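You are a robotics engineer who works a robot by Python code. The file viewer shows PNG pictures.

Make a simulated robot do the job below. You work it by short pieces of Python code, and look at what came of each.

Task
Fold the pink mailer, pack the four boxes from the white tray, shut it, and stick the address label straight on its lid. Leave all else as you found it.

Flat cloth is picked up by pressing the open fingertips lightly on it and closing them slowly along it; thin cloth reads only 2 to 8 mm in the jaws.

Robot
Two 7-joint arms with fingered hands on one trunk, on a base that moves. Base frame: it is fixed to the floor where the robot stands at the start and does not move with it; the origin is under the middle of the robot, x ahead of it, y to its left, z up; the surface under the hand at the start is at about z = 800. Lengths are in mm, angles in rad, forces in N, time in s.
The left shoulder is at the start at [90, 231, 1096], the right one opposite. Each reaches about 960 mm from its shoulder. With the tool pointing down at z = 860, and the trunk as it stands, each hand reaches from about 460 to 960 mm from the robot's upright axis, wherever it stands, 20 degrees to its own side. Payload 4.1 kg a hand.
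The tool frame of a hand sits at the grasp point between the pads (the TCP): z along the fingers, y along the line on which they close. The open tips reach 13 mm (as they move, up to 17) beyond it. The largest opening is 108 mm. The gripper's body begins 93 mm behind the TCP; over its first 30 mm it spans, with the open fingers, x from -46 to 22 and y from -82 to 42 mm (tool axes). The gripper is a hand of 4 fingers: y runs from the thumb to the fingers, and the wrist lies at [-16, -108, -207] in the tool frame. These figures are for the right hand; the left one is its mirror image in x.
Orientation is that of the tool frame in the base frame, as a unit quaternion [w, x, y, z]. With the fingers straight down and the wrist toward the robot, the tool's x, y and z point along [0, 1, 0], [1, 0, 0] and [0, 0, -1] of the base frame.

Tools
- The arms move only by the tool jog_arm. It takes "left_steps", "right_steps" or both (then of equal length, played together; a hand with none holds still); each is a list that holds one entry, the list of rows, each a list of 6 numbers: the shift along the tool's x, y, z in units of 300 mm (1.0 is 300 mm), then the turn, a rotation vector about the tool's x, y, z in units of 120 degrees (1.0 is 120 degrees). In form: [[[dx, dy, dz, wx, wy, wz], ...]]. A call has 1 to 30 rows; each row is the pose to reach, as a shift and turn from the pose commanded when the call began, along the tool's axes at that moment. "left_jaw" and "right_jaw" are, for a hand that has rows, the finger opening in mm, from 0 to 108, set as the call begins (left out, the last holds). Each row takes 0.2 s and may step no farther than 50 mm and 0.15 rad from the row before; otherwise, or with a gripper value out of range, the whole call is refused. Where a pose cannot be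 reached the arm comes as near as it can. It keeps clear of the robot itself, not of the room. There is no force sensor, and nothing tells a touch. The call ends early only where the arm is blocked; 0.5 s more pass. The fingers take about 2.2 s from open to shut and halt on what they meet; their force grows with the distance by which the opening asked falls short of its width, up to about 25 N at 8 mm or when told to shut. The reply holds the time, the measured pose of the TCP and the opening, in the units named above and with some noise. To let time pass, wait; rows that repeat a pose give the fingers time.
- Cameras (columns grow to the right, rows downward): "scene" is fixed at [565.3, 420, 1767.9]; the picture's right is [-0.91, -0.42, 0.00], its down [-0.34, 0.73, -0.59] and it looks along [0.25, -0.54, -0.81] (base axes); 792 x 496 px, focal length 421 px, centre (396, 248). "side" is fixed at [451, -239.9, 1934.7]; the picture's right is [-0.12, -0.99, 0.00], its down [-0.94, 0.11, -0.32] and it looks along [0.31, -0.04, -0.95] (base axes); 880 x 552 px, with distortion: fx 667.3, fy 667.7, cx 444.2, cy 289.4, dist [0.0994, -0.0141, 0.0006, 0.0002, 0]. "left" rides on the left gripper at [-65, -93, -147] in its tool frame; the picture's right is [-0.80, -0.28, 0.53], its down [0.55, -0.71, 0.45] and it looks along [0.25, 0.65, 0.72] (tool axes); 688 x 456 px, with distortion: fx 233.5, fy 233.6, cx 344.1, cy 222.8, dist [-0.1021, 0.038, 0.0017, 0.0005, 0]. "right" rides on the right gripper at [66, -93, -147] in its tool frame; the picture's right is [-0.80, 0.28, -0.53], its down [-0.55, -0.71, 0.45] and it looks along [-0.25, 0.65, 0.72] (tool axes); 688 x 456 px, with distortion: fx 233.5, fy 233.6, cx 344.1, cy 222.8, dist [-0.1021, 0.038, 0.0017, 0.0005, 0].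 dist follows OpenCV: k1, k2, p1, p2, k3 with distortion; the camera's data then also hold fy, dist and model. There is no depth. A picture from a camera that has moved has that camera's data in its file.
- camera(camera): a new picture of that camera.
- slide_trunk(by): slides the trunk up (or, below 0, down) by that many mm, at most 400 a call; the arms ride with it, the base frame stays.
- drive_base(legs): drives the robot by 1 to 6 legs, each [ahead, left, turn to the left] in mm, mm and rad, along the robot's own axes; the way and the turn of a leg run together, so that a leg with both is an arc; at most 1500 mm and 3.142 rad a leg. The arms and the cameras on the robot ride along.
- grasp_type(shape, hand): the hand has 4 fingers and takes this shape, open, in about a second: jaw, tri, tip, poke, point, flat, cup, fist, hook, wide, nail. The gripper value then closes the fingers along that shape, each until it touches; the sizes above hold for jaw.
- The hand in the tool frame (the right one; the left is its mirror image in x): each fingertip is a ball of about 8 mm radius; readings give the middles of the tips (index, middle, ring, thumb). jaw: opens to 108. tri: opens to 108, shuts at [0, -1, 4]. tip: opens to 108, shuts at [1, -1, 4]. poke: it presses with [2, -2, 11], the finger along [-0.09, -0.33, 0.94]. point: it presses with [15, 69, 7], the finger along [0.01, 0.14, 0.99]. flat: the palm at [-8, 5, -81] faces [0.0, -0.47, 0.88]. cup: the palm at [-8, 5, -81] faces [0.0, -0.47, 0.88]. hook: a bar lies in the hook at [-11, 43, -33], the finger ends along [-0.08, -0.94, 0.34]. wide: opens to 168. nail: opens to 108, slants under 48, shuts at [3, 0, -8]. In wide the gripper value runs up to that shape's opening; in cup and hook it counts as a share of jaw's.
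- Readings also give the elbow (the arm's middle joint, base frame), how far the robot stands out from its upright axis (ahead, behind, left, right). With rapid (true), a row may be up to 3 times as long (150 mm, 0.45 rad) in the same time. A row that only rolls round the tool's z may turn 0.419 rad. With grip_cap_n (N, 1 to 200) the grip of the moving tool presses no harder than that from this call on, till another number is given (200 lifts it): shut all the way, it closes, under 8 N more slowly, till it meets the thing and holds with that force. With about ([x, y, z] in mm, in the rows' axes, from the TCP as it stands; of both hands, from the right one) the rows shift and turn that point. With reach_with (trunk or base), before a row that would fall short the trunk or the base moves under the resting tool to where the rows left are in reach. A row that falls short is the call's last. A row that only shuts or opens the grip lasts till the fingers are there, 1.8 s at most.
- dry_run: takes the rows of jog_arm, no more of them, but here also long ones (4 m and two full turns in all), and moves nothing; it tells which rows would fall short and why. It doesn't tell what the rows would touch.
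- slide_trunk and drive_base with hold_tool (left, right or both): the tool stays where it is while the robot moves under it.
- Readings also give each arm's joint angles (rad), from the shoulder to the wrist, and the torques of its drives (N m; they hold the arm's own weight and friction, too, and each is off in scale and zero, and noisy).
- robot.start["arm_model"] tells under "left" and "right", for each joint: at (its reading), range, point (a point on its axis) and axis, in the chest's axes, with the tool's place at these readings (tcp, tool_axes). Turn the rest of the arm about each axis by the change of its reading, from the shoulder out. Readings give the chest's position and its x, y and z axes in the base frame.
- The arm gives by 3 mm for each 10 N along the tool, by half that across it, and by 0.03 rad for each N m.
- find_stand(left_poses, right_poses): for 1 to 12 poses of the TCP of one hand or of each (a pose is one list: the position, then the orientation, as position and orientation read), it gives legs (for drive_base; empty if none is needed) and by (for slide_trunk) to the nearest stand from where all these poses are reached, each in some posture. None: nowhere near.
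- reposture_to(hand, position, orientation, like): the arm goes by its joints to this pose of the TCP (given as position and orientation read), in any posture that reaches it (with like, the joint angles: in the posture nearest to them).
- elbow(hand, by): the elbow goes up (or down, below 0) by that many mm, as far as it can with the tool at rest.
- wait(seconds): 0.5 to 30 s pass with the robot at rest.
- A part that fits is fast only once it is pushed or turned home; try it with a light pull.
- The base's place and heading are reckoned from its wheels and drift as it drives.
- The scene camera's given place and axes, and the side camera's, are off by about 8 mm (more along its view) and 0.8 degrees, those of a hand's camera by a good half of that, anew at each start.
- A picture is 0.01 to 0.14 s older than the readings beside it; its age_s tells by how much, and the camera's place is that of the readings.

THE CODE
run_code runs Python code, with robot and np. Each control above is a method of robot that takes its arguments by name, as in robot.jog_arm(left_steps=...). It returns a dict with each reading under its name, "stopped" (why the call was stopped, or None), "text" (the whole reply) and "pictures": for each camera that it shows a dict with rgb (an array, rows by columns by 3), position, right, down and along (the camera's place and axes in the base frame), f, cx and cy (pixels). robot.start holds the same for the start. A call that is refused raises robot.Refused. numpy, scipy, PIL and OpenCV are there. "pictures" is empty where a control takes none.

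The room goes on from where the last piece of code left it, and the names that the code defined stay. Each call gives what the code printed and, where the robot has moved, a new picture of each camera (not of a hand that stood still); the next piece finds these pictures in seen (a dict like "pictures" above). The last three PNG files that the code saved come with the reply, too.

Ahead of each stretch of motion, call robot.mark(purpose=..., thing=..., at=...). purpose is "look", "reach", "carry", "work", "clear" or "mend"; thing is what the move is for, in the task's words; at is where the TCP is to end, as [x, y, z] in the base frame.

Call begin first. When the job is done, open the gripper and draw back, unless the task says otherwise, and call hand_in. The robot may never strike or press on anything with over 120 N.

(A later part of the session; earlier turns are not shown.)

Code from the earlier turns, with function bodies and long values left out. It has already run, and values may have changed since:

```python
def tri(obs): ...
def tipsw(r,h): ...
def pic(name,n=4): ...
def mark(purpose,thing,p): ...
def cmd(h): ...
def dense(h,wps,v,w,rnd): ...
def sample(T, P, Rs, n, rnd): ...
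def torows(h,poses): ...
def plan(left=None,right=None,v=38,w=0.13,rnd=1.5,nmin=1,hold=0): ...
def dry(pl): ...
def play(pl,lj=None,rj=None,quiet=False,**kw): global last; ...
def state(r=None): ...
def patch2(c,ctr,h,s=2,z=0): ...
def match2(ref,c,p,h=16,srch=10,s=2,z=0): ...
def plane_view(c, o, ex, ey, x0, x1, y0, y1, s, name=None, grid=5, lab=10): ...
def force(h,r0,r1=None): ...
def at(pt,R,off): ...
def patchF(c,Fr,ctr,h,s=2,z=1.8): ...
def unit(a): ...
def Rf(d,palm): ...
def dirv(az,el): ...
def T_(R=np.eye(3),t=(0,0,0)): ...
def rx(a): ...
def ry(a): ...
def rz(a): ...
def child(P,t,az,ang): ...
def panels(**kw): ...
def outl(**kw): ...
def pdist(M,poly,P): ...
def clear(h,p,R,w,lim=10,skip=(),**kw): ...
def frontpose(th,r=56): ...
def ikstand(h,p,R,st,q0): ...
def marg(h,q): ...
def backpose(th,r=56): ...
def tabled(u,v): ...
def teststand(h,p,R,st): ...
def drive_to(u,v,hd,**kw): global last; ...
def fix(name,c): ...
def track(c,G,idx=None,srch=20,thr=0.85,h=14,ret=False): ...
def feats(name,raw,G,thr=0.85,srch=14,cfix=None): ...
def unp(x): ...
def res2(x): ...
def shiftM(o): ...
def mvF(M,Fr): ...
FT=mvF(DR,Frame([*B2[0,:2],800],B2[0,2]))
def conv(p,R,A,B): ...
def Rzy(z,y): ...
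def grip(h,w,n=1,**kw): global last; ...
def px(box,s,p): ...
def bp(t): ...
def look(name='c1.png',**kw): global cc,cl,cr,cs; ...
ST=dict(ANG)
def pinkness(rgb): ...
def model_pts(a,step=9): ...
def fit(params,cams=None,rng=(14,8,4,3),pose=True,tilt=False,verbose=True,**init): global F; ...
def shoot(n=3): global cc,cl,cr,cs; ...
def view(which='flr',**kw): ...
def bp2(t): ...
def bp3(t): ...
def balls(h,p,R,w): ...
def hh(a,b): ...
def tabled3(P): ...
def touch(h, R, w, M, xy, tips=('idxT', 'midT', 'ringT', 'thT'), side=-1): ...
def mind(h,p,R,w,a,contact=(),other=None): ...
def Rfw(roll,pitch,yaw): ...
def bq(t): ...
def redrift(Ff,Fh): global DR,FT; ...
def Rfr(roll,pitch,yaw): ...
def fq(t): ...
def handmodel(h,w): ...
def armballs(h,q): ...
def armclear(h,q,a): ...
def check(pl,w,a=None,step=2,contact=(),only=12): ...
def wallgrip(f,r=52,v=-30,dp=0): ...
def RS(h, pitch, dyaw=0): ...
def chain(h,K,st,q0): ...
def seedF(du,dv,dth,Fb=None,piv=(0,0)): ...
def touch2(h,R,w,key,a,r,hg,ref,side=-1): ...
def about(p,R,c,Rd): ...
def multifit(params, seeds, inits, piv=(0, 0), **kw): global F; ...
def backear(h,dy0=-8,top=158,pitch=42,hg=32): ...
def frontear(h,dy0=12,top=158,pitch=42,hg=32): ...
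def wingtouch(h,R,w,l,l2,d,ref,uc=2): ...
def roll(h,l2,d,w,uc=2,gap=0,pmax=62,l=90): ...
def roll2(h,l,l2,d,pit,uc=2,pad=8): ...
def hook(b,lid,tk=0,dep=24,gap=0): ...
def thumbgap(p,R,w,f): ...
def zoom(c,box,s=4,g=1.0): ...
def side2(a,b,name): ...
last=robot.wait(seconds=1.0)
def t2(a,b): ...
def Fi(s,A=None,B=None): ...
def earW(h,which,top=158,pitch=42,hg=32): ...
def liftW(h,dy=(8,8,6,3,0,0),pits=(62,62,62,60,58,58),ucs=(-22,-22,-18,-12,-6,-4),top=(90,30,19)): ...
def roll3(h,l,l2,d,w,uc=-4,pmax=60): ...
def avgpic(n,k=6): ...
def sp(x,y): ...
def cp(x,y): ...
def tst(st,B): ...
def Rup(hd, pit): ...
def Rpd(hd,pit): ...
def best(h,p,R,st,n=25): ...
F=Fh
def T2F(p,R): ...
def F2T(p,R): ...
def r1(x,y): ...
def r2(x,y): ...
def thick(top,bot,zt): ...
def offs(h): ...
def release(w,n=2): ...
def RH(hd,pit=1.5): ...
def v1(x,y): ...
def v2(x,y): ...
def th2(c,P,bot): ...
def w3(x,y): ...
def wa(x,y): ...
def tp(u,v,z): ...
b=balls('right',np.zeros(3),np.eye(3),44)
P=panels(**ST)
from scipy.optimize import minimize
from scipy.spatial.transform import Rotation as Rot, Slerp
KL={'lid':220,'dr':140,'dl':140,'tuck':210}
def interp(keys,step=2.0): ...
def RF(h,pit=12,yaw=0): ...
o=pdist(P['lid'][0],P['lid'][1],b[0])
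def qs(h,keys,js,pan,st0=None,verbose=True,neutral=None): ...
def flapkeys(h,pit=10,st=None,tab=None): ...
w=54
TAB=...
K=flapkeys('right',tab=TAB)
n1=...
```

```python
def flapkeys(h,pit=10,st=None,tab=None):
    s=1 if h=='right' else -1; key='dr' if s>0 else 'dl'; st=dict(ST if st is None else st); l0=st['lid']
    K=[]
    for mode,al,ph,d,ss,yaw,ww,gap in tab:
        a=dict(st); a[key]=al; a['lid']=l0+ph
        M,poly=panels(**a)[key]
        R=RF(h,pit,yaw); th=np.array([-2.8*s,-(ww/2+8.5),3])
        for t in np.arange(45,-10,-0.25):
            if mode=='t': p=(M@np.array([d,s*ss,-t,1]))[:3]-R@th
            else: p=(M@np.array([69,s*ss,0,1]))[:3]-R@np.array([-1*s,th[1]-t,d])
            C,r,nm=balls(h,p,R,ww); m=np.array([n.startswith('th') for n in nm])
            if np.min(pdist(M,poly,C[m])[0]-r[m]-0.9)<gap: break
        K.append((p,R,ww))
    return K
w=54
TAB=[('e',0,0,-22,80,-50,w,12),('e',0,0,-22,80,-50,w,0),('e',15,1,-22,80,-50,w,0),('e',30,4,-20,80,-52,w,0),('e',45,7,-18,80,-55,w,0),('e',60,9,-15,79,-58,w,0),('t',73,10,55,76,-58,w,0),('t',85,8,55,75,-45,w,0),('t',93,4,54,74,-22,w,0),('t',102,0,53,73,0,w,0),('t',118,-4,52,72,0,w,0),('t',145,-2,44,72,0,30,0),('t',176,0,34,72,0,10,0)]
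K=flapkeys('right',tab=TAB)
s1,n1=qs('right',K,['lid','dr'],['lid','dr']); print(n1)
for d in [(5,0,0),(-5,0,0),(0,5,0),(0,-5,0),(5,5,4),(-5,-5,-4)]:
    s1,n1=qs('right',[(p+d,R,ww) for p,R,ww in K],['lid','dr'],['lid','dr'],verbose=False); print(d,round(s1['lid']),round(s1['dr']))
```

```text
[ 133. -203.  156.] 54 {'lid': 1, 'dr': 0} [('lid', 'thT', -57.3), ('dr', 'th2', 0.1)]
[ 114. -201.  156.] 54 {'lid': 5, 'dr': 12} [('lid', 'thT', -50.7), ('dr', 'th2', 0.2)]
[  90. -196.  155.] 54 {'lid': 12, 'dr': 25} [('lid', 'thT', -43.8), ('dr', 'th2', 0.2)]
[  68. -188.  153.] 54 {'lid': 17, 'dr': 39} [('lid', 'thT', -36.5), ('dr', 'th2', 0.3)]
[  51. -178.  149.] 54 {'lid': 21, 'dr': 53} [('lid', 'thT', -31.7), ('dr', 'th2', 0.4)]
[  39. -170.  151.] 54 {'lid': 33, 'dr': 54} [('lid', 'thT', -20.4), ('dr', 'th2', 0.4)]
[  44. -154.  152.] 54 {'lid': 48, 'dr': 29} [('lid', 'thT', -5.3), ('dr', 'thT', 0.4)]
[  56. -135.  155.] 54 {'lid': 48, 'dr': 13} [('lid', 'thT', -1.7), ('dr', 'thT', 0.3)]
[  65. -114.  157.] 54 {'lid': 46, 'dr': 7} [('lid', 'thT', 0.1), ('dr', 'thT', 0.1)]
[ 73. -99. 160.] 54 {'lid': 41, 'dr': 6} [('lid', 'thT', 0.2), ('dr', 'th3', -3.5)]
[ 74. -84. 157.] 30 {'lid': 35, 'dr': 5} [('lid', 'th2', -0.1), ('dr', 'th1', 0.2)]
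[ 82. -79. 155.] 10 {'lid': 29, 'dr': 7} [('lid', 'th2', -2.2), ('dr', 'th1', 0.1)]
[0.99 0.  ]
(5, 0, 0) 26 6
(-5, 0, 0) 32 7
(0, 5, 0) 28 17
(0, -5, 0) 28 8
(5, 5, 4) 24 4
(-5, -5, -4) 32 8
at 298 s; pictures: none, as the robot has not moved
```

```python
def qs(h,keys,js,pan,st0=None,verbose=True,neutral=None,lidmax=999):
    st=dict(ST if st0 is None else st0); x=np.array([st[j] for j in js],float); x0=x.copy() if neutral is None else np.array(neutral,float); k=np.array([KL[j] for j in js])*0.029*np.pi/180
    for p,R,w,key in interp(keys):
        C,r,nm=balls(h,p,R,w); xp=x.copy()
        def pen(x):
            s=dict(st); s.update(zip(js,x)); P=panels(**s)
            return np.array([r+0.9-pdist(P[q][0],P[q][1],C)[0] for q in pan])
        def E(x):
            d=np.abs(x-x0); e=np.where(d<80,0.5*d*d,80*d-3200)
            return np.sum(k*(e+8*np.sqrt((x-xp)**2+0.02)))+0.5*10*np.sum(np.maximum(pen(x),0).max(1)**2)+3*max(0,x[0]-lidmax)**2
        x=minimize(E,x,method='Nelder-Mead',options=dict(initial_simplex=x+np.r_[np.zeros((1,len(x))),np.eye(len(x))*0.7],xatol=0.05,fatol=0.01)).x
        x0=np.clip(x0,x-80,x+80)
        if key and verbose:
            pe=pen(x)
            print(np.round(p,0),round(w),{j:int(round(v)) for j,v in zip(js,x)},[(q,nm[int(np.argmax(pe[i]))],round(float(pe[i].max()),1)) for i,q in enumerate(pan)])
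    st.update(zip(js,x)); return st,x0
w=54
TAB=[('t',0,0,55,76,-20,w,9),('t',15,2,55,76,-20,w,0),('t',35,4,55,76,-18,w,0),('t',55,4,55,76,-14,w,0),('t',75,4,54,76,-8,w,0),('t',90,3,53,76,-2,w,0),('t',102,0,52,76,0,w,0),('t',116,-4,52,76,0,w,0),('t',145,-2,44,76,0,30,0),('t',176,0,34,76,0,10,0)]
K=flapkeys('right',tab=TAB)
s1,n1=qs('right',K,['lid','dr'],['lid','dr'],lidmax=ST['lid']+6); print(n1)
for d,lm in [((5,0,0),6),((-5,0,0),6),((0,5,0),6),((0,-5,0),6),((5,5,4),6),((-5,-5,-4),0),((5,5,4),15)]:
    s1,n1=qs('right',[(p+d,R,ww) for p,R,ww in K],['lid','dr'],['lid','dr'],verbose=False,lidmax=ST['lid']+lm); print(d,lm,round(s1['lid']),round(s1['dr']))
```

```text
[ 114. -181.  158.] 54 {'lid': 6, 'dr': 11} [('lid', 'thT', -44.2), ('dr', 'th3', 0.1)]
[  91. -176.  158.] 54 {'lid': 7, 'dr': 32} [('lid', 'thT', -42.6), ('dr', 'thT', 0.3)]
[  75. -163.  157.] 54 {'lid': 8, 'dr': 52} [('lid', 'thT', -41.5), ('dr', 'thT', 0.5)]
[  65. -144.  157.] 54 {'lid': 7, 'dr': 73} [('lid', 'idxT', -31.6), ('dr', 'thT', 0.6)]
[  63. -126.  158.] 54 {'lid': 7, 'dr': 89} [('lid', 'idxT', -15.3), ('dr', 'thT', 0.7)]
[  66. -114.  160.] 54 {'lid': -3, 'dr': 100} [('lid', 'idxT', -0.1), ('dr', 'thT', 0.6)]
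[  73. -101.  164.] 54 {'lid': -7, 'dr': 113} [('lid', 'idxT', 0.1), ('dr', 'thT', 0.7)]
[ 75. -84. 161.] 30 {'lid': -1, 'dr': 144} [('lid', 'idxT', 0.6), ('dr', 'thT', 0.8)]
[ 83. -79. 159.] 10 {'lid': 0, 'dr': 172} [('lid', 'idxT', 0.9), ('dr', 'thT', 1.0)]
[ 0.99 91.76]
(5, 0, 0) 6 -3 173
(-5, 0, 0) 6 3 171
(0, 5, 0) 6 0 173
(0, -5, 0) 6 0 170
(5, 5, 4) 6 -3 174
(-5, -5, -4) 0 2 168
(5, 5, 4) 15 -3 174
at 298 s; pictures: none, as the robot has not moved
```

```python
def merge(L,Rr,dl=0,dr=0):
    L=[cmd('left')]*dl+list(L); Rr=[cmd('right')]*dr+list(Rr); n=max(len(L),len(Rr))
    return {'left':L+[L[-1]]*(n-len(L)),'right':Rr+[Rr[-1]]*(n-len(Rr))}
def mid(Ra,Rb,a): return Slerp([0,1],Rot.from_matrix([Ra,Rb]))(a).as_matrix()
p0,R0=cmd('right'); p1,R1,_=K[0]; print(p1)
pr=plan(right=[(p0+[0,-1,20],R0,16),(np.array([-5,36,108.]),R0),(np.array([-25,-90,140.]),mid(R0,R1,0.25)),(np.array([5,-225,158.]),mid(R0,R1,0.75)),(np.array([60,-250,160.]),R1),(np.array([122,-232,158.]),R1),(p1,R1,20)],v=42,w=0.14)['right']
RL=RS('left',0)
pL=plan(left=[(np.array([-15,130,132.]),RL),(np.array([10,48,112.]),RL),(np.array([15,42,58.]),RL,26),(np.array([15,42,40.]),RL,12),(np.array([15,42,32.]),RL,5)],v=38)['left']
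pl=merge(pL,pr,dl=10,dr=2); print(len(pr),len(pL),len(pl['left']))
check(pl,{'left':4,'right':54},step=1,only=22)
r=dry(pl); print(r['text'][:200])
```

```text
[ 146.95 -179.46  156.7 ]
25 11 27
r 0 [-0. 42. 28.] (7.7, 'mid1-li') 
r 1 [-0. 42. 28.] (7.7, 'mid1-li') 
r 2 [-0. 42. 34.] (8.0, 'mid1-li') 
r 3 [-1. 41. 53.] (11.8, 'mid2-li') 
l 15 [12. 45. 86.] (21.8, 'flange-lid') 
l 16 [14. 43. 62.] (18.8, 'flange-lid') 
l 17 [15. 42. 47.] (17.5, 'flange-lid') 
l 18 [15. 42. 39.] (17.1, 'flange-lid') 
l 19 [15. 42. 34.] (16.9, 'flange-lid') 
l 20 [15. 42. 32.] (16.0, 'thT-base') 
l 21 [15. 42. 32.] (16.0, 'thT-base') 
l 22 [15. 42. 32.] (16.0, 'thT-base') 
l 23 [15. 42. 32.] (16.0, 'thT-base') 
r 23 [ 128. -219.  158.] (16.4, 'thT-dr') 
l 24 [15. 42. 32.] (16.0, 'thT-base') 
r 24 [ 136. -202.  157.] (9.4, 'thT-dr') 
l 25 [15. 42. 32.] (16.0, 'thT-base') 
r 25 [ 144. -185.  157.] (10.5, 'th3-dr') 
l 26 [15. 42. 32.] (16.0, 'thT-base') 
r 26 [ 147. -179.  157.] (9.9, 'th2-dr') 
rows 27 every row is in reach
left fingertips at the last pose, as now bent (base frame): [[787.0, -243.0, 829.0], [804.0, -251.0, 829.0], [820.0, -259.0, 833.0], [827.0, -179.0, 830.0]]
right fingertips at the last pose, as now bent (base frame): [[868.0, -480.0, 963.0], [866.0, -483.0, 945.0], [862.0, -488.0, 929.0], [826.0, -446.0, 952.0]]
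every row is in reach
left fingertips at the last pose, as now bent (base frame): [[787.0, -243.0, 829.0], [804.0, -251.0, 829.0], [820.0, -259.0, 833.0], [827.0, -179.0, 830.0]]
right fingertips at t
at 298 s; pictures: scene, side
```

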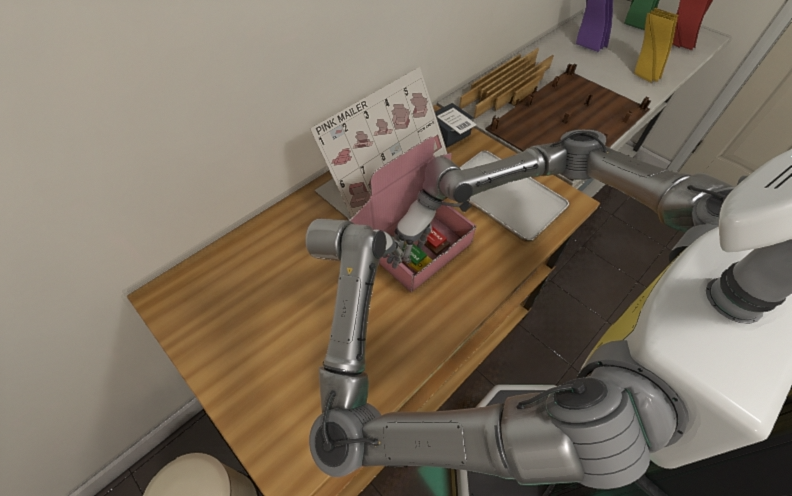

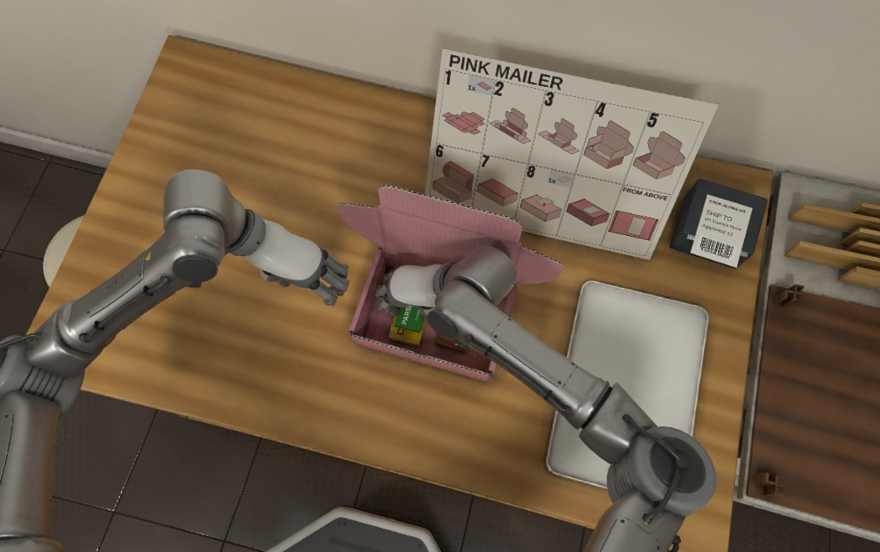

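```python
for a,b in [((443.5,49),(311,131)),((718,104),(420,68.5)),((424,208),(355,222)),((649,259),(447.5,156))]:
    o=tri([(pic('side'),a),(pic('scene'),b)]); print(np.round(FT.l(o[0]),0),o[1])
pL=plan(left=[(np.array([-15,130,132.]),RL),(np.array([14,48,112.]),RL),(np.array([21,42,58.]),RL,26),(np.array([21,42,40.]),RL,12),(np.array([21,42,32.]),RL,5)],v=38)['left']
pl=merge(pL,pr,dl=12,dr=2)
mark('reach','pink mailer right dust flap',p1)
play(pl,lj=4,rj=54,quiet=True); state()
shoot(); fit(['b','lid','tuck','dr','dl']); view()
```

```text
[ 425. -267.  254.] [array([0.2, 2.2]), array([-0.9, -0.8])]
[ 429. -688.  255.] [array([-0.1,  2. ]), array([-0.7, -0.6])]
[ 272. -269.    6.] [array([-0. , -0.5]), array([0.2, 0.2])]
[ 277. -687.    3.] [array([0. , 0.3]), array([-0.1, -0.1])]
left at [21.96 39.07 41.7 ] off [ 0.96 -2.93  9.7 ] rot [-0.29 -0.29  0.1 ] w 3.5 
   q [ 0.85  0.39 -0.69  1.55  1.26 -1.37 -0.64] tq [14.46  5.7   2.02  2.9  -1.21 -0.96  0.02] 
   tips [[-7.7, 6.3, 3.0], [10.4, 7.7, 4.3], [27.3, 10.1, 0.0], [-2.1, -4.8, 2.0]]
right at [ 146.65 -178.88  155.6 ] off [-0.3   0.58 -1.1 ] rot [0.14 0.07 0.09] w 54.2 
   q [ 0.85  1.12 -1.07  1.68  2.5   0.19  0.32] tq [19.99 11.51 10.97  3.01 -0.65  0.59 -0.11] 
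   tips [[8.7, 34.0, 3.9], [-9.9, 35.1, 3.6], [-26.1, 34.8, 1.6], [-3.3, -34.5, 2.8]]
{'b': '87.8(0.3)', 'lid': '-0.2(0.5)', 'tuck': '1.9(0.3)', 'dr': '0.4(0.3)', 'dl': '-0.1(0.3)'} shift [ 0.66  0.15 -0.03 -0.    0.    0.  ] in table [  68.08 -343.14] -1.77 n [('side', 144), ('scene', 148), ('left', 85), ('right', 65)] med 0.73
at 307 s; pictures: scene, right, left, side, c1.png, c2.png, c3.png
```

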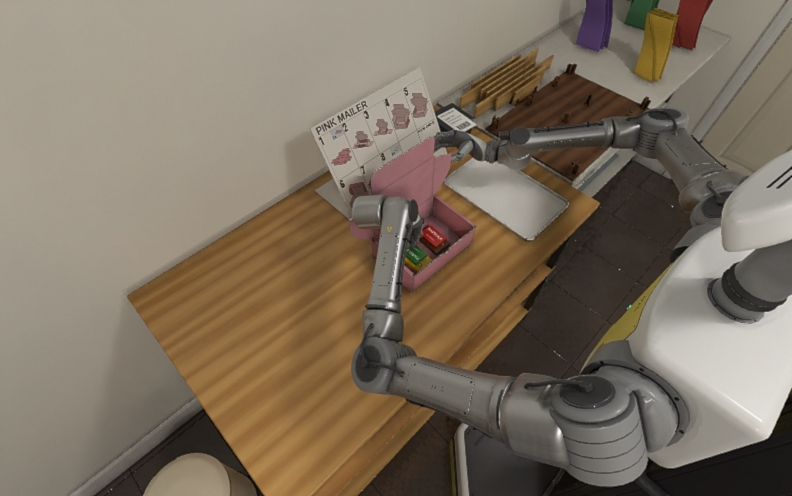

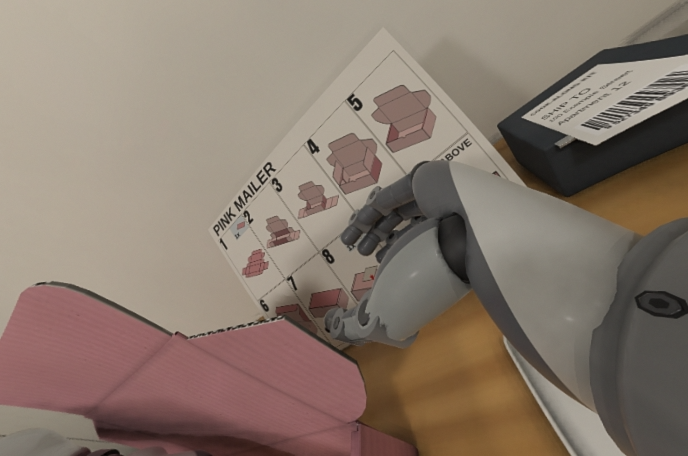

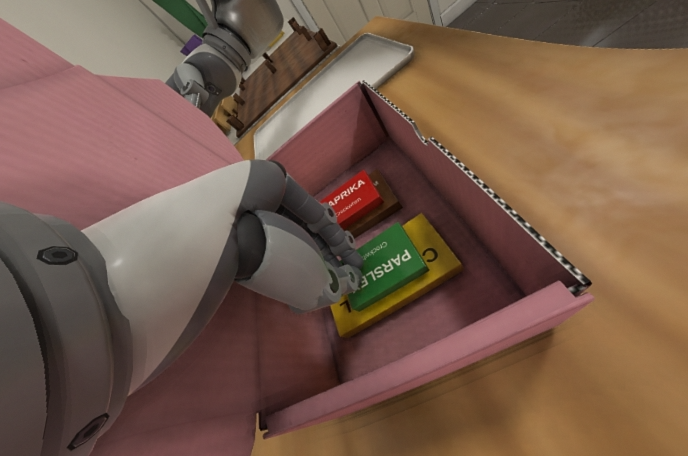

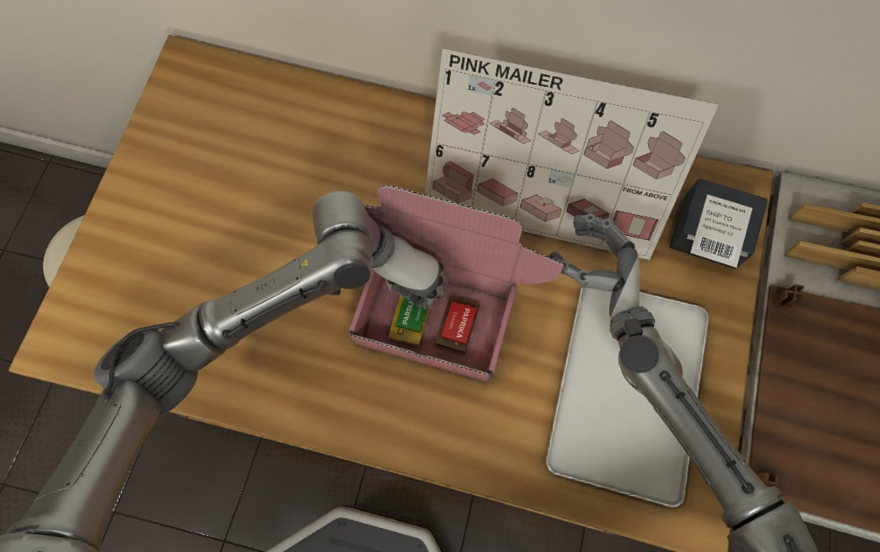

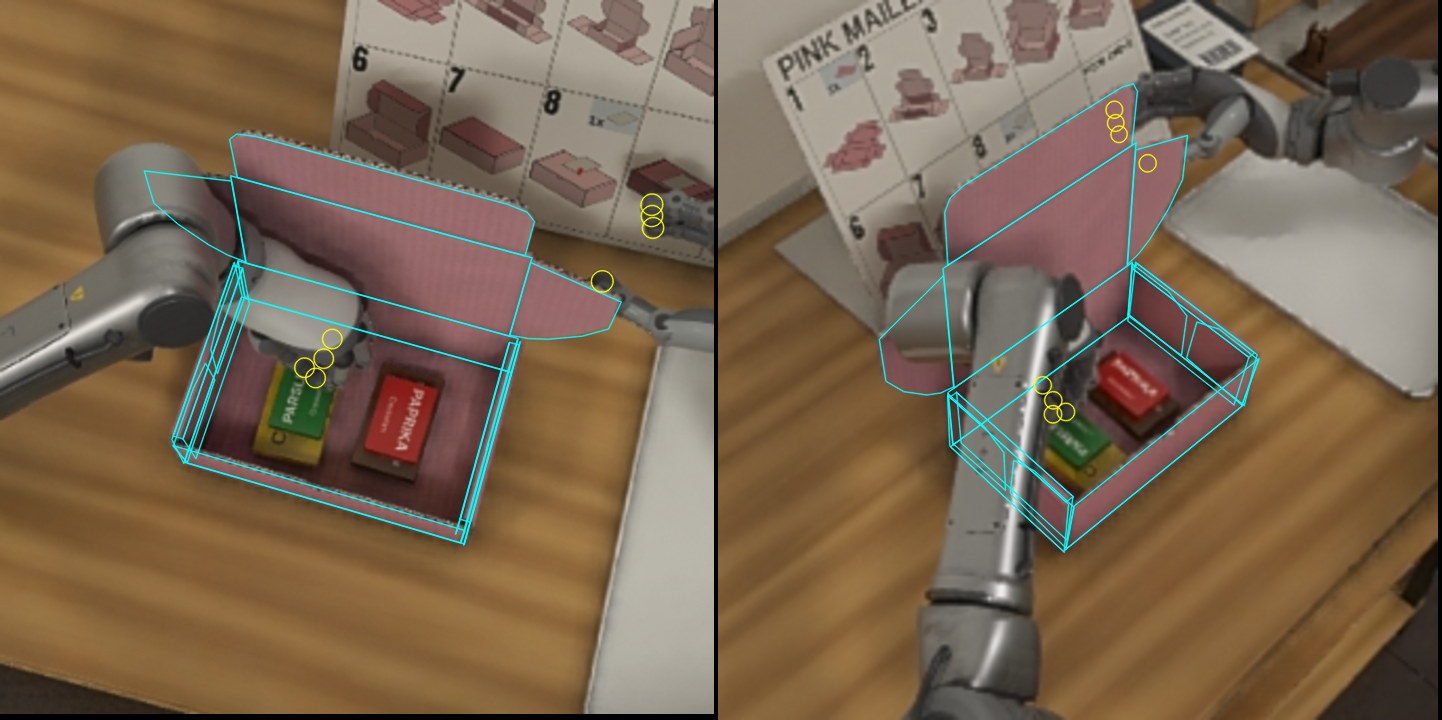

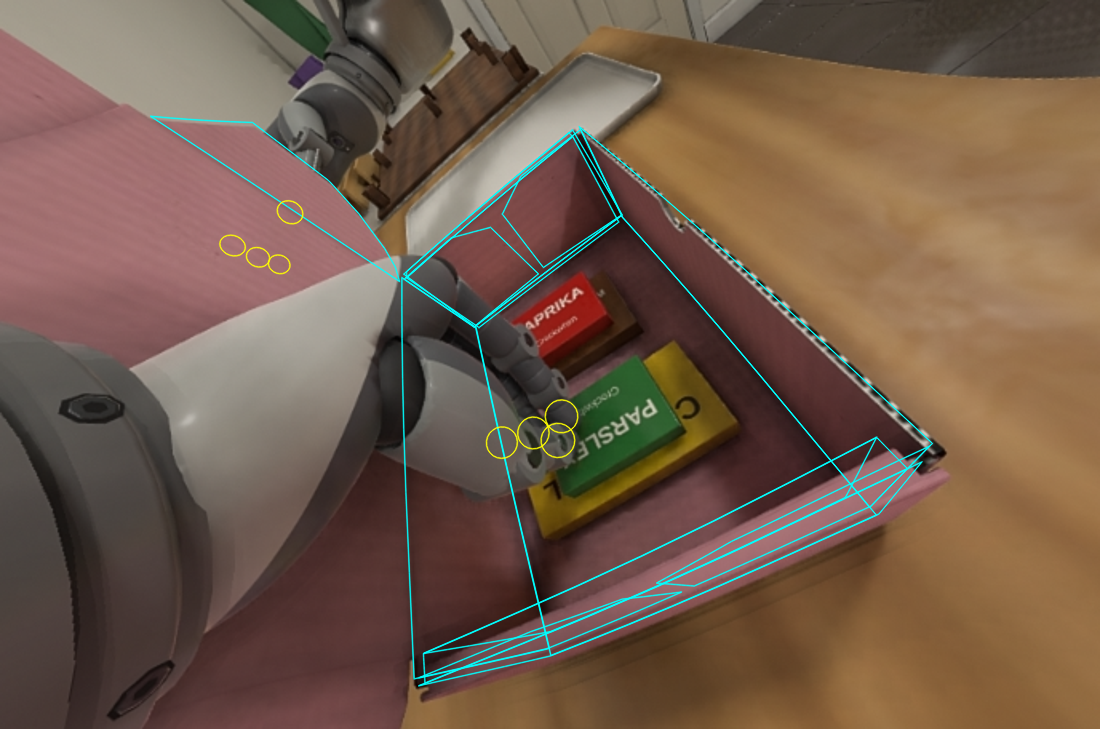

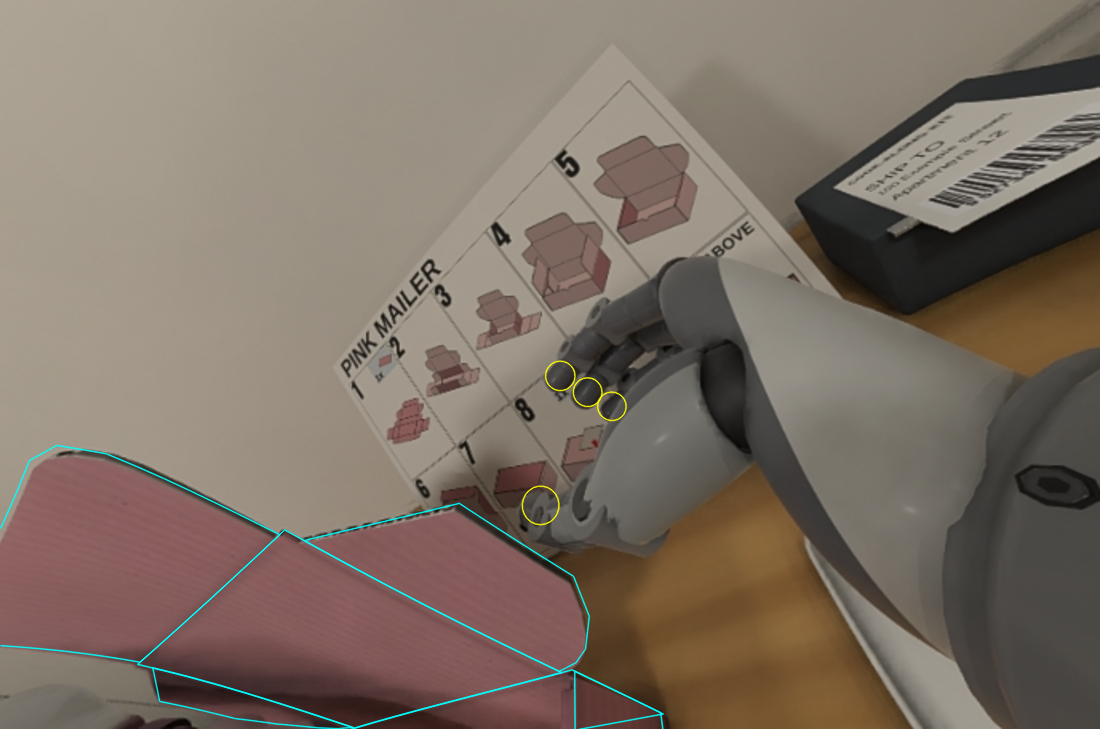

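```python
VL=avgpic('right',6)
K=flapkeys('right',tab=TAB)
pr=plan(right=[(p,R) for p,R,_ in K[1:8]],v=20,w=0.12,rnd=0.5)['right']
pLc,RLc=cmd('left')
pl=merge([(pLc+[0,0,2],RLc)],pr); print(len(pr))
r=dry(pl)
if 'short' not in r['text']:
    mark('work','pink mailer right dust flap',K[-1][0])
    play(pl,quiet=True); state()
    shoot(); multifit(['lid','tuck','dr'],[(0,0,0)],[dict(dr=113,lid=-6),dict(dr=100,lid=0),dict(dr=10,lid=20)]); view()
```

```text
8
rows 8 every row is in reach
left fingertips at the last pose, as now bent (base frame): [[805.0, -217.0, 832.0], [821.0, -226.0, 831.0], [836.0, -234.0, 835.0], [815.0, -209.0, 833.0]]
right fingertips at the last pose, as now bent (base frame): [[840.0, -374.0, 970.0], [840.0, -378.0, 952.0], [837.0, -383.0, 935.0], [775.0, -351.0, 959.0]]
left at [21.23 39.56 40.4 ] off [ 0.91 -2.3   6.4 ] rot [-0.18 -0.27  0.1 ] w 4.3 
   q [ 0.85  0.39 -0.69  1.55  1.26 -1.37 -0.64] tq [15.84  4.48  3.19  3.33 -0.95 -0.69  0.04] 
   tips [[-7.7, 6.3, 3.0], [10.4, 7.7, 4.3], [27.3, 10.1, 0.0], [-1.0, -7.8, 1.6]]
right at [  70.72 -100.77  161.  ] off [-0.38  0.36 -2.61] rot [-0.15  0.17  0.21] w 58.2 
   q [ 0.73  1.06 -0.9   1.78  2.3  -0.12  0.39] tq [19.37 10.37 10.24  4.76 -0.29  0.62 -0.12] 
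   tips [[8.7, 34.0, 3.9], [-9.9, 35.1, 3.6], [-26.1, 34.8, 1.6], [-4.1, -38.4, 3.8]]
{'lid': '2.7(0.1)', 'tuck': '1.0(0.4)', 'dr': '112.2(0.3)'} shift [-0.3   0.36 -0.38 -0.    0.    0.  ] in table [  67.79 -342.76] -2.14 n [('side', 127), ('scene', 135), ('left', 87), ('right', 86)] med 0.7
at 309 s; pictures: scene, right, side, c1.png, c2.png, c3.png
```

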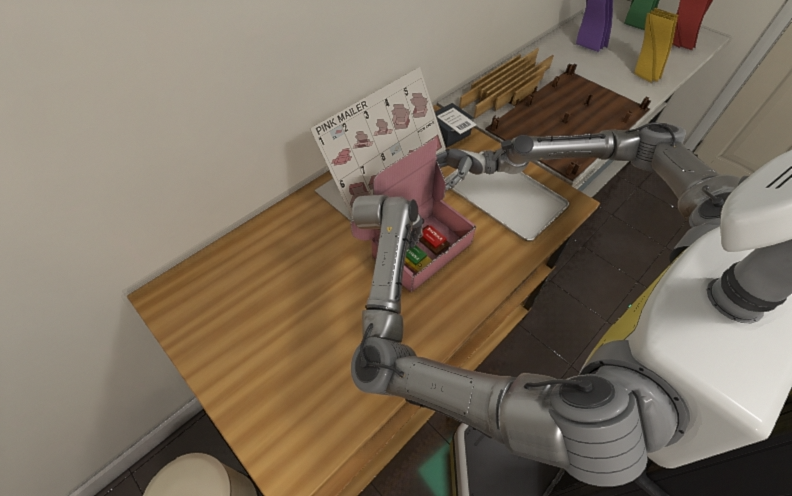

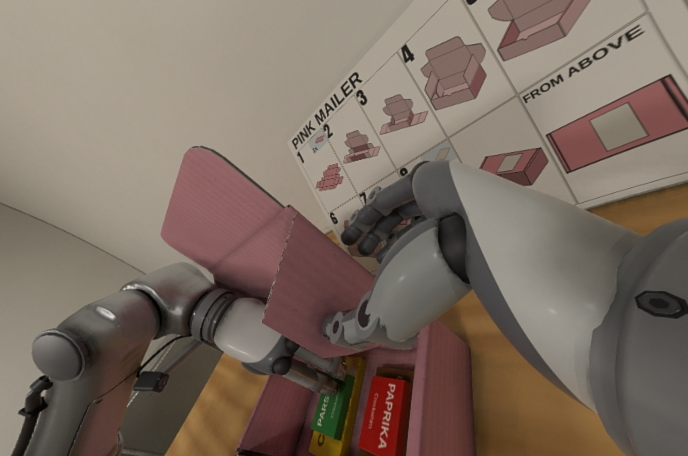

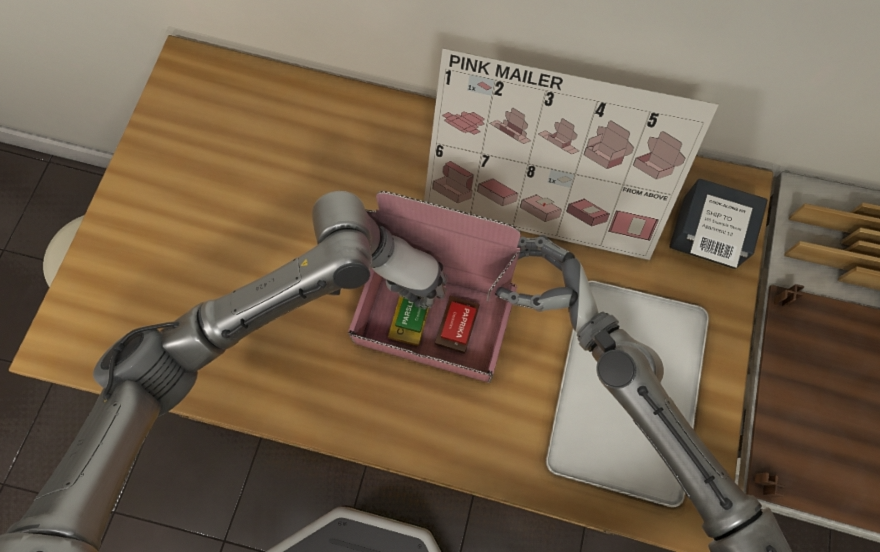

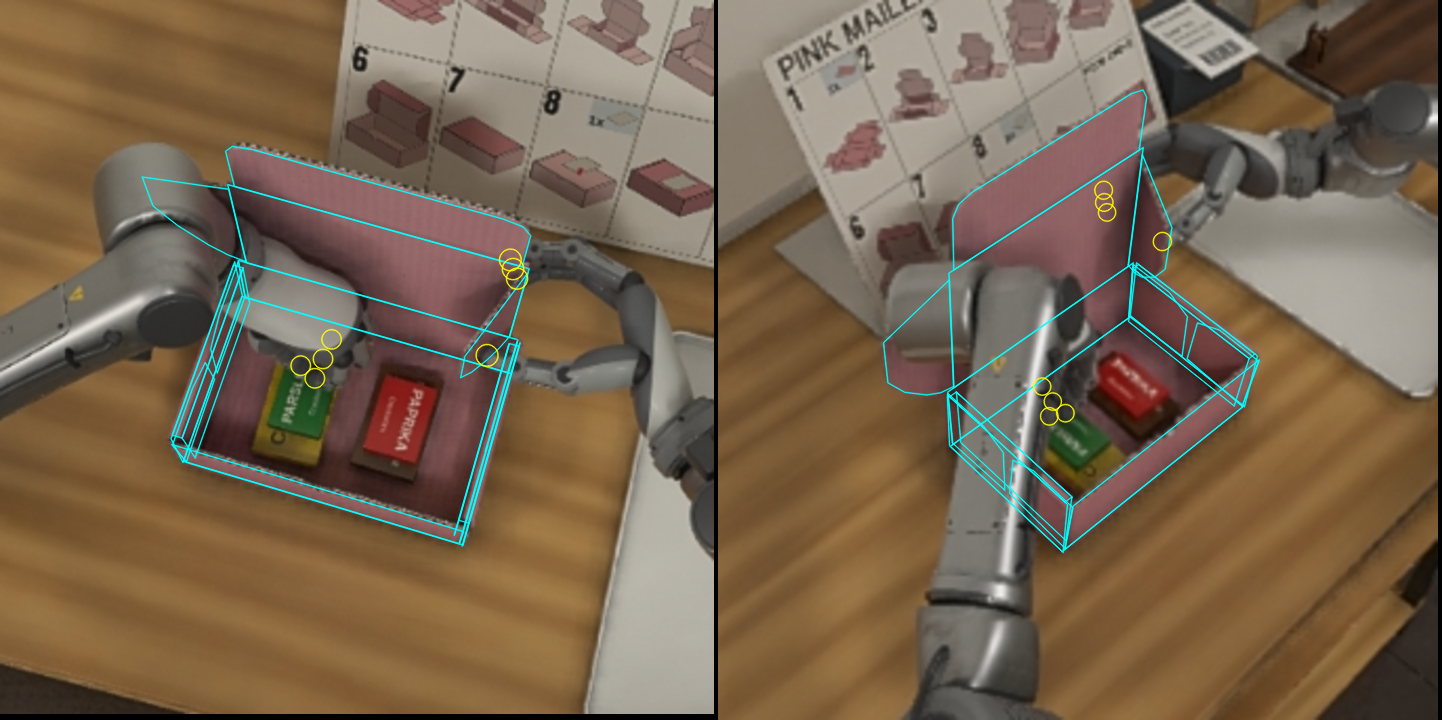

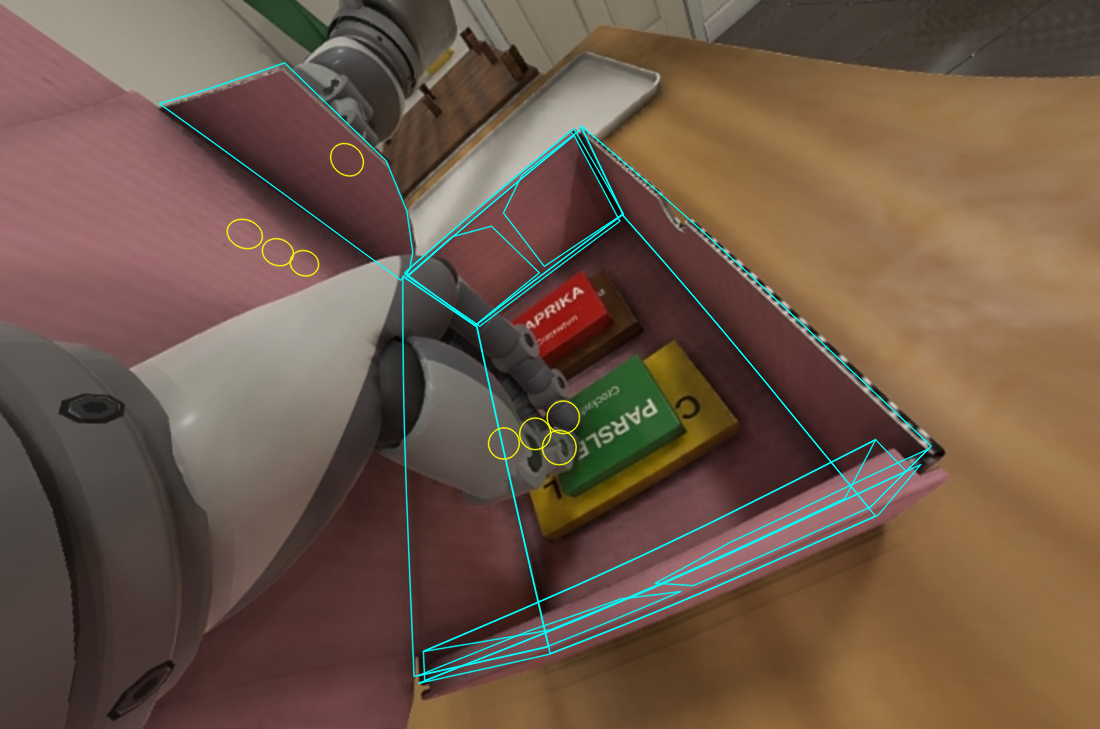

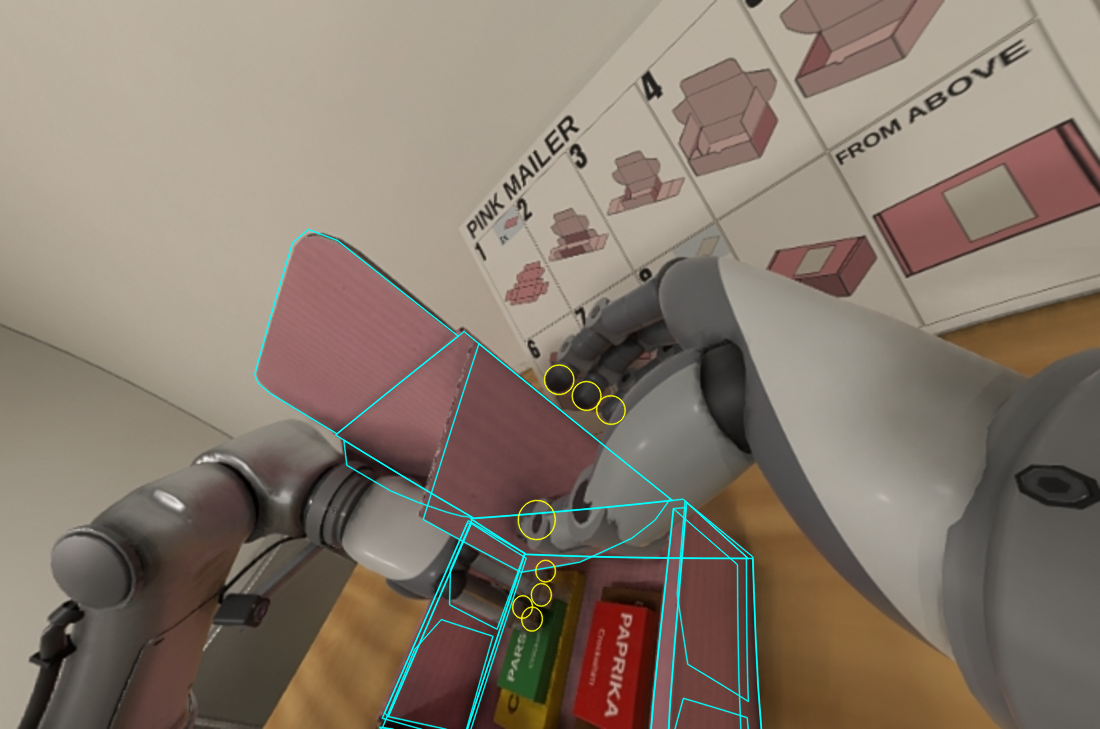

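```python
VC=avgpic('right',4)
p0,R0=cmd('right')
rr=[(p0+np.array([10.5*a,15*a,0]),R0) for a in np.linspace(0.12,1,9)]
play({'right':rr},rj=8,quiet=True); state(); print([np.round(F.l(t),1) for t in tipsw(last,'right')])
shoot(); multifit(['lid','tuck','dr'],[(0,0,0)],[dict(dr=140,lid=0),dict(dr=155,lid=-3),dict(dr=130,lid=0)]); view()
```

```text
left at [21.33 39.47 40.4 ] off [ 0.98 -2.17  6.4 ] rot [-0.18 -0.27  0.1 ] w 4.3 
   q [ 0.85  0.39 -0.69  1.55  1.26 -1.37 -0.64] tq [15.69  4.8   3.28  3.66 -0.9  -0.56  0.08] 
   tips [[-7.7, 6.3, 3.0], [10.4, 7.7, 4.3], [27.3, 10.1, 0.0], [-1.0, -7.8, 1.6]]
right at [ 84.1  -87.86 161.8 ] off [ 1.53 -1.84 -1.81] rot [-0.21  0.18 -0.2 ] w 10.9 
   q [ 0.79  1.04 -0.96  1.76  2.29 -0.09  0.4 ] tq [21.72  9.41 11.69  5.86 -0.28  0.66 -0.02] 
   tips [[7.9, 6.8, 3.0], [-9.3, 7.2, 3.3], [-27.1, 9.1, -1.1], [1.3, -11.1, 0.7]]
[array([ 90.9, -83.5, 169. ]), array([ 91.3, -86.2, 152. ]), array([ 93.1, -93.7, 135.3]), array([ 73., -87., 163.])]
{'lid': '0.5(0.1)', 'tuck': '2.2(0.4)', 'dr': '170.9(0.3)'} shift [ 0.31  0.22  0.12 -0.    0.    0.  ] in table [  68.11 -342.56] -2.03 n [('side', 130), ('scene', 142), ('left', 83), ('right', 71)] med 0.7
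at 312 s; pictures: scene, right, side, c1.png, c2.png, c3.png
```

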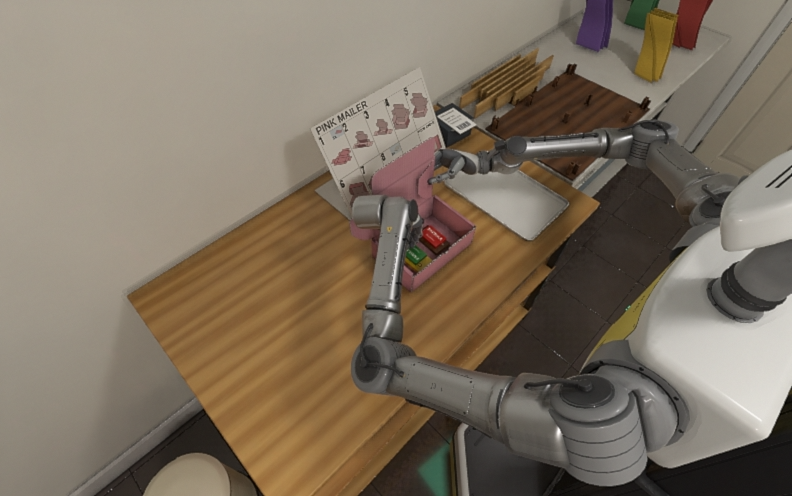

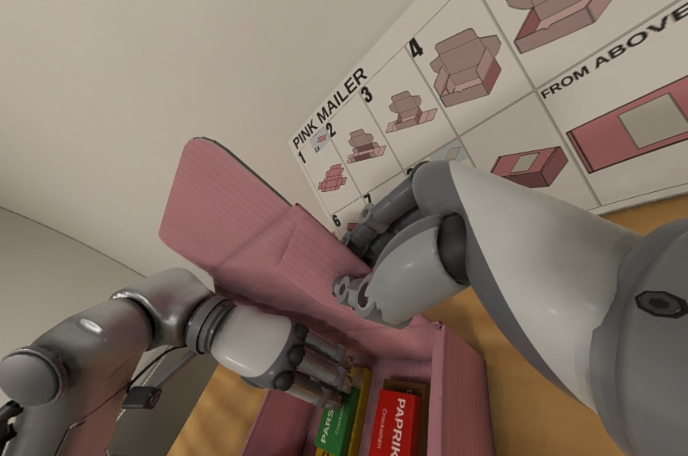

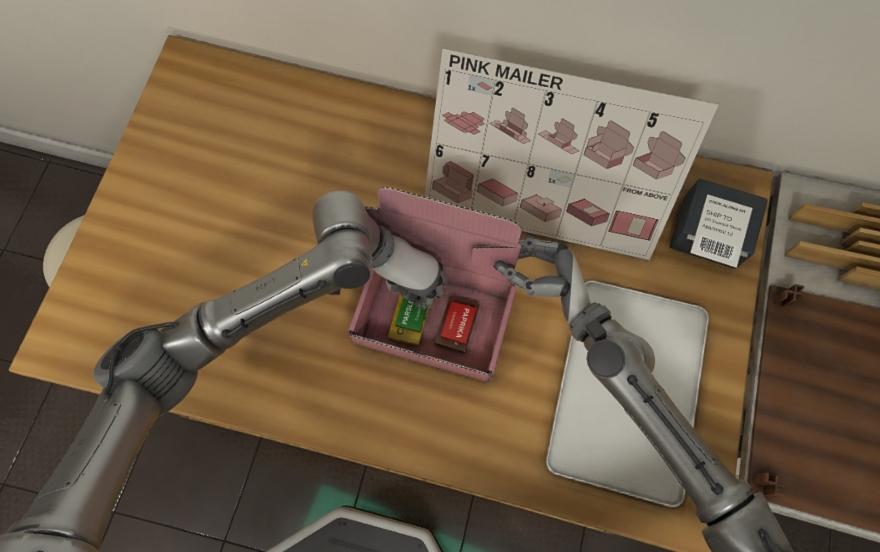

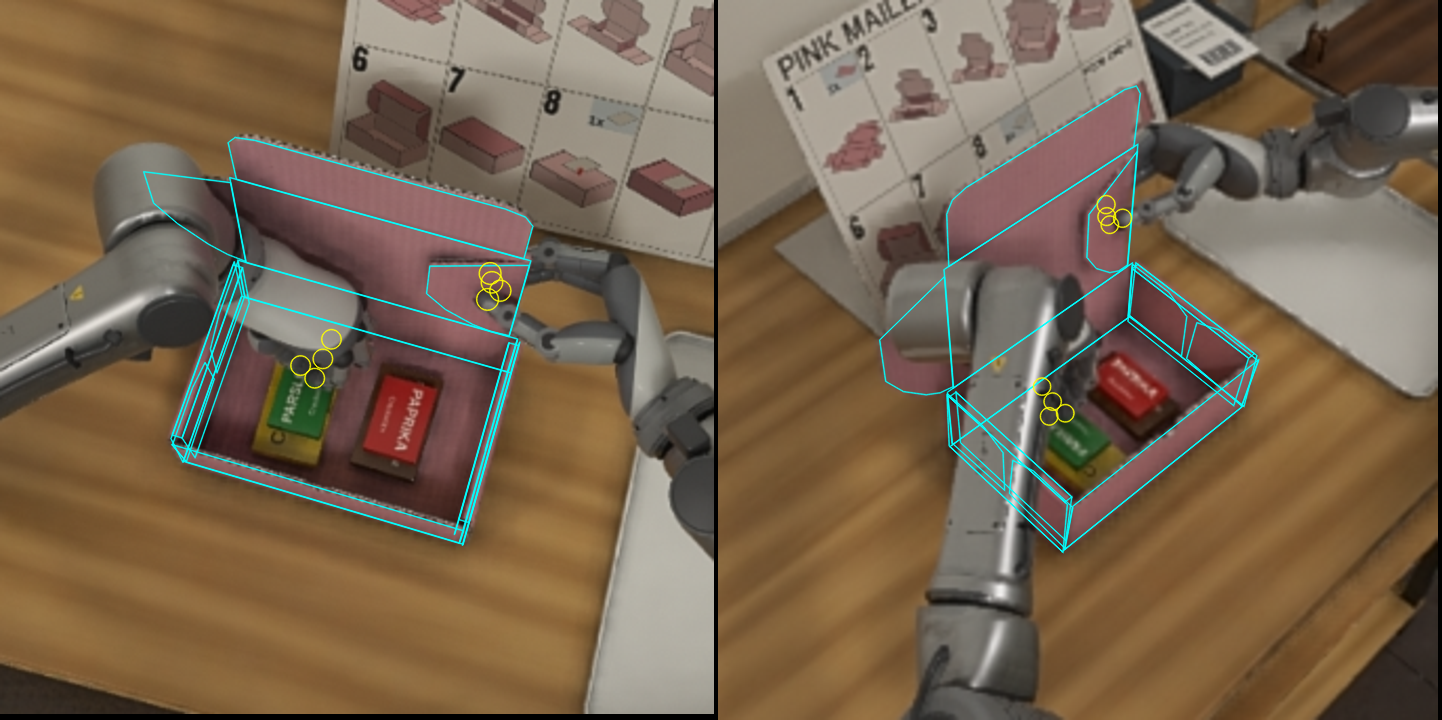

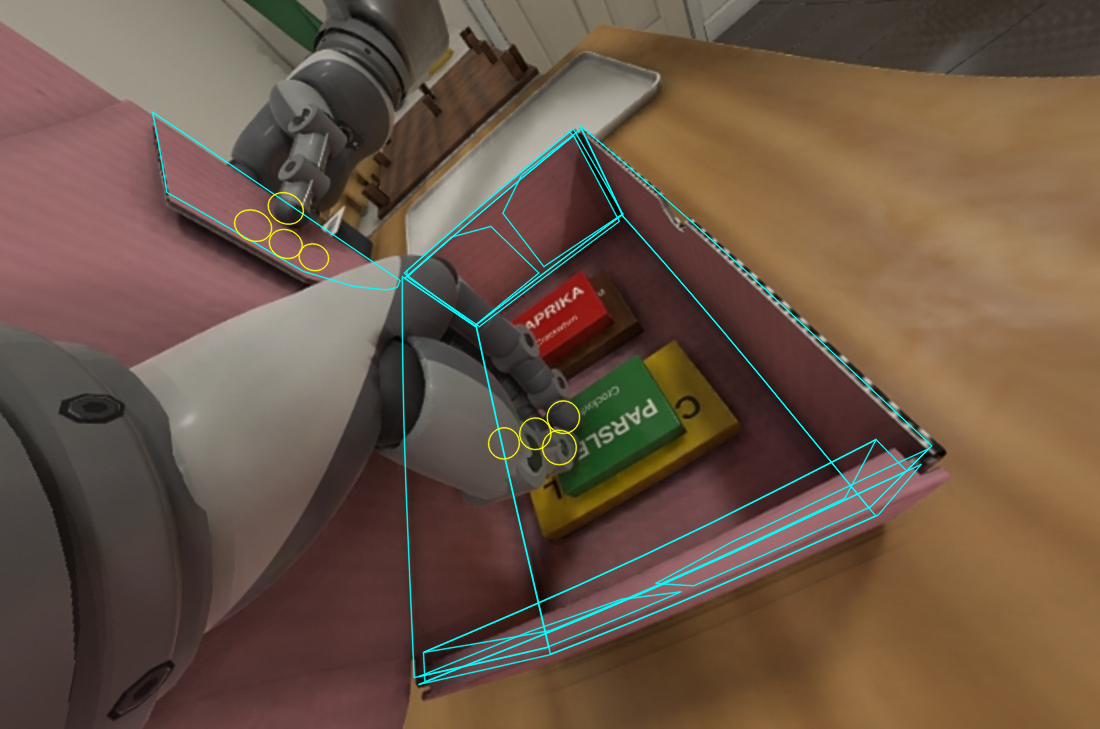

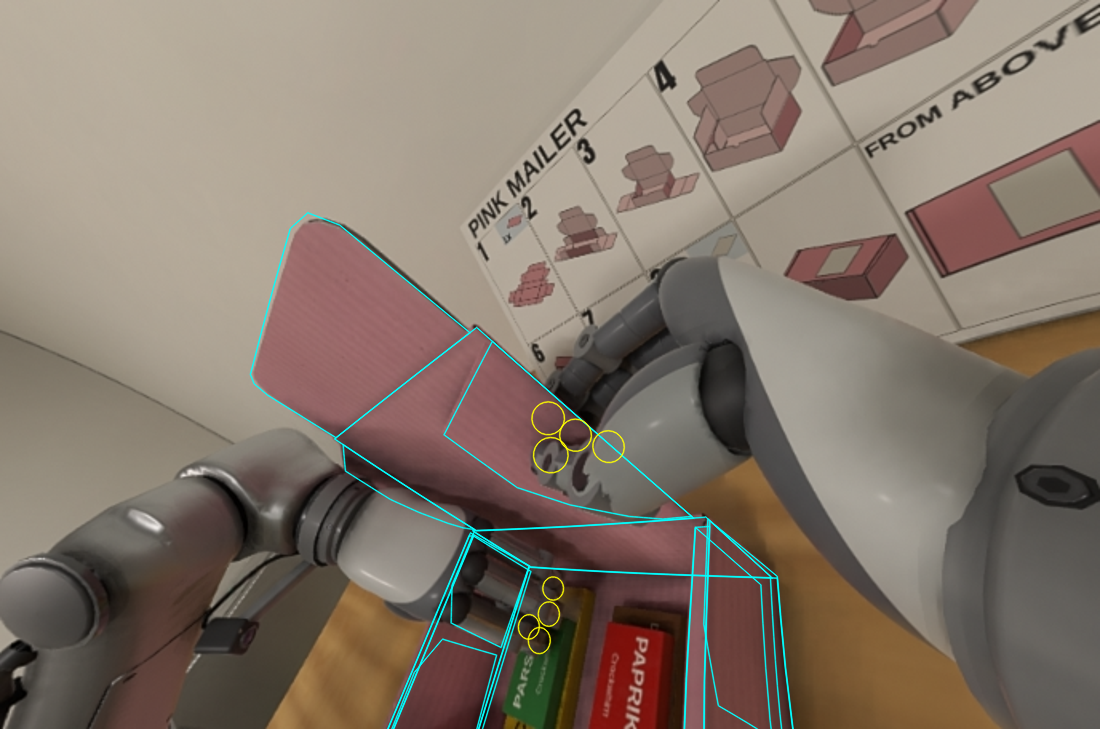

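```python
p0,R0=cmd('right')
rr=[(p0+np.array(d),R0) for d in [(0,0,0),(-3,-2,0),(-7,-6,0),(-11,-13,0),(-15,-24,0),(-18,-42,0),(-22,-66,0)]]
mark('clear','pink mailer right dust flap',rr[-1][0])
play({'right':rr},rj=54,quiet=True); state()
shoot(); multifit(['lid','tuck','dr'],[(0,0,0)],[dict(dr=100,lid=0),dict(dr=90,lid=0),dict(dr=110,lid=-3)]); view()
```

```text
left at [21.24 39.37 40.4 ] off [ 1.12 -2.    6.4 ] rot [-0.31 -0.18  0.46] w 4.3 
   q [ 0.85  0.39 -0.69  1.55  1.26 -1.37 -0.64] tq [15.88  5.01  2.98  3.77 -1.04 -0.74  0.1 ] 
   tips [[-7.7, 6.3, 3.0], [10.4, 7.7, 4.3], [27.3, 10.1, 0.0], [-1.0, -7.8, 1.6]]
right at [  60.34 -151.39  162.7 ] off [ 0.25  1.02 -0.91] rot [-0.15  0.15 -0.01] w 53.8 
   q [ 0.58  1.09 -0.7   1.78  2.29 -0.26  0.35] tq [16.72 12.12 11.01  4.44 -0.16  0.51 -0.1 ] 
   tips [[8.0, 34.1, 4.2], [-10.4, 34.2, 4.2], [-27.4, 34.2, 0.2], [-3.0, -34.6, 3.4]]
{'lid': '-1.6(0.1)', 'tuck': '1.8(0.4)', 'dr': '91.2(0.3)'} shift [ 0.05  0.14  0.05 -0.   -0.   -0.  ] in table [  68.16 -342.42] -1.98 n [('side', 140), ('scene', 145), ('left', 91), ('right', 102)] med 0.71
at 315 s; pictures: scene, right, side, c1.png, c2.png, c3.png
```

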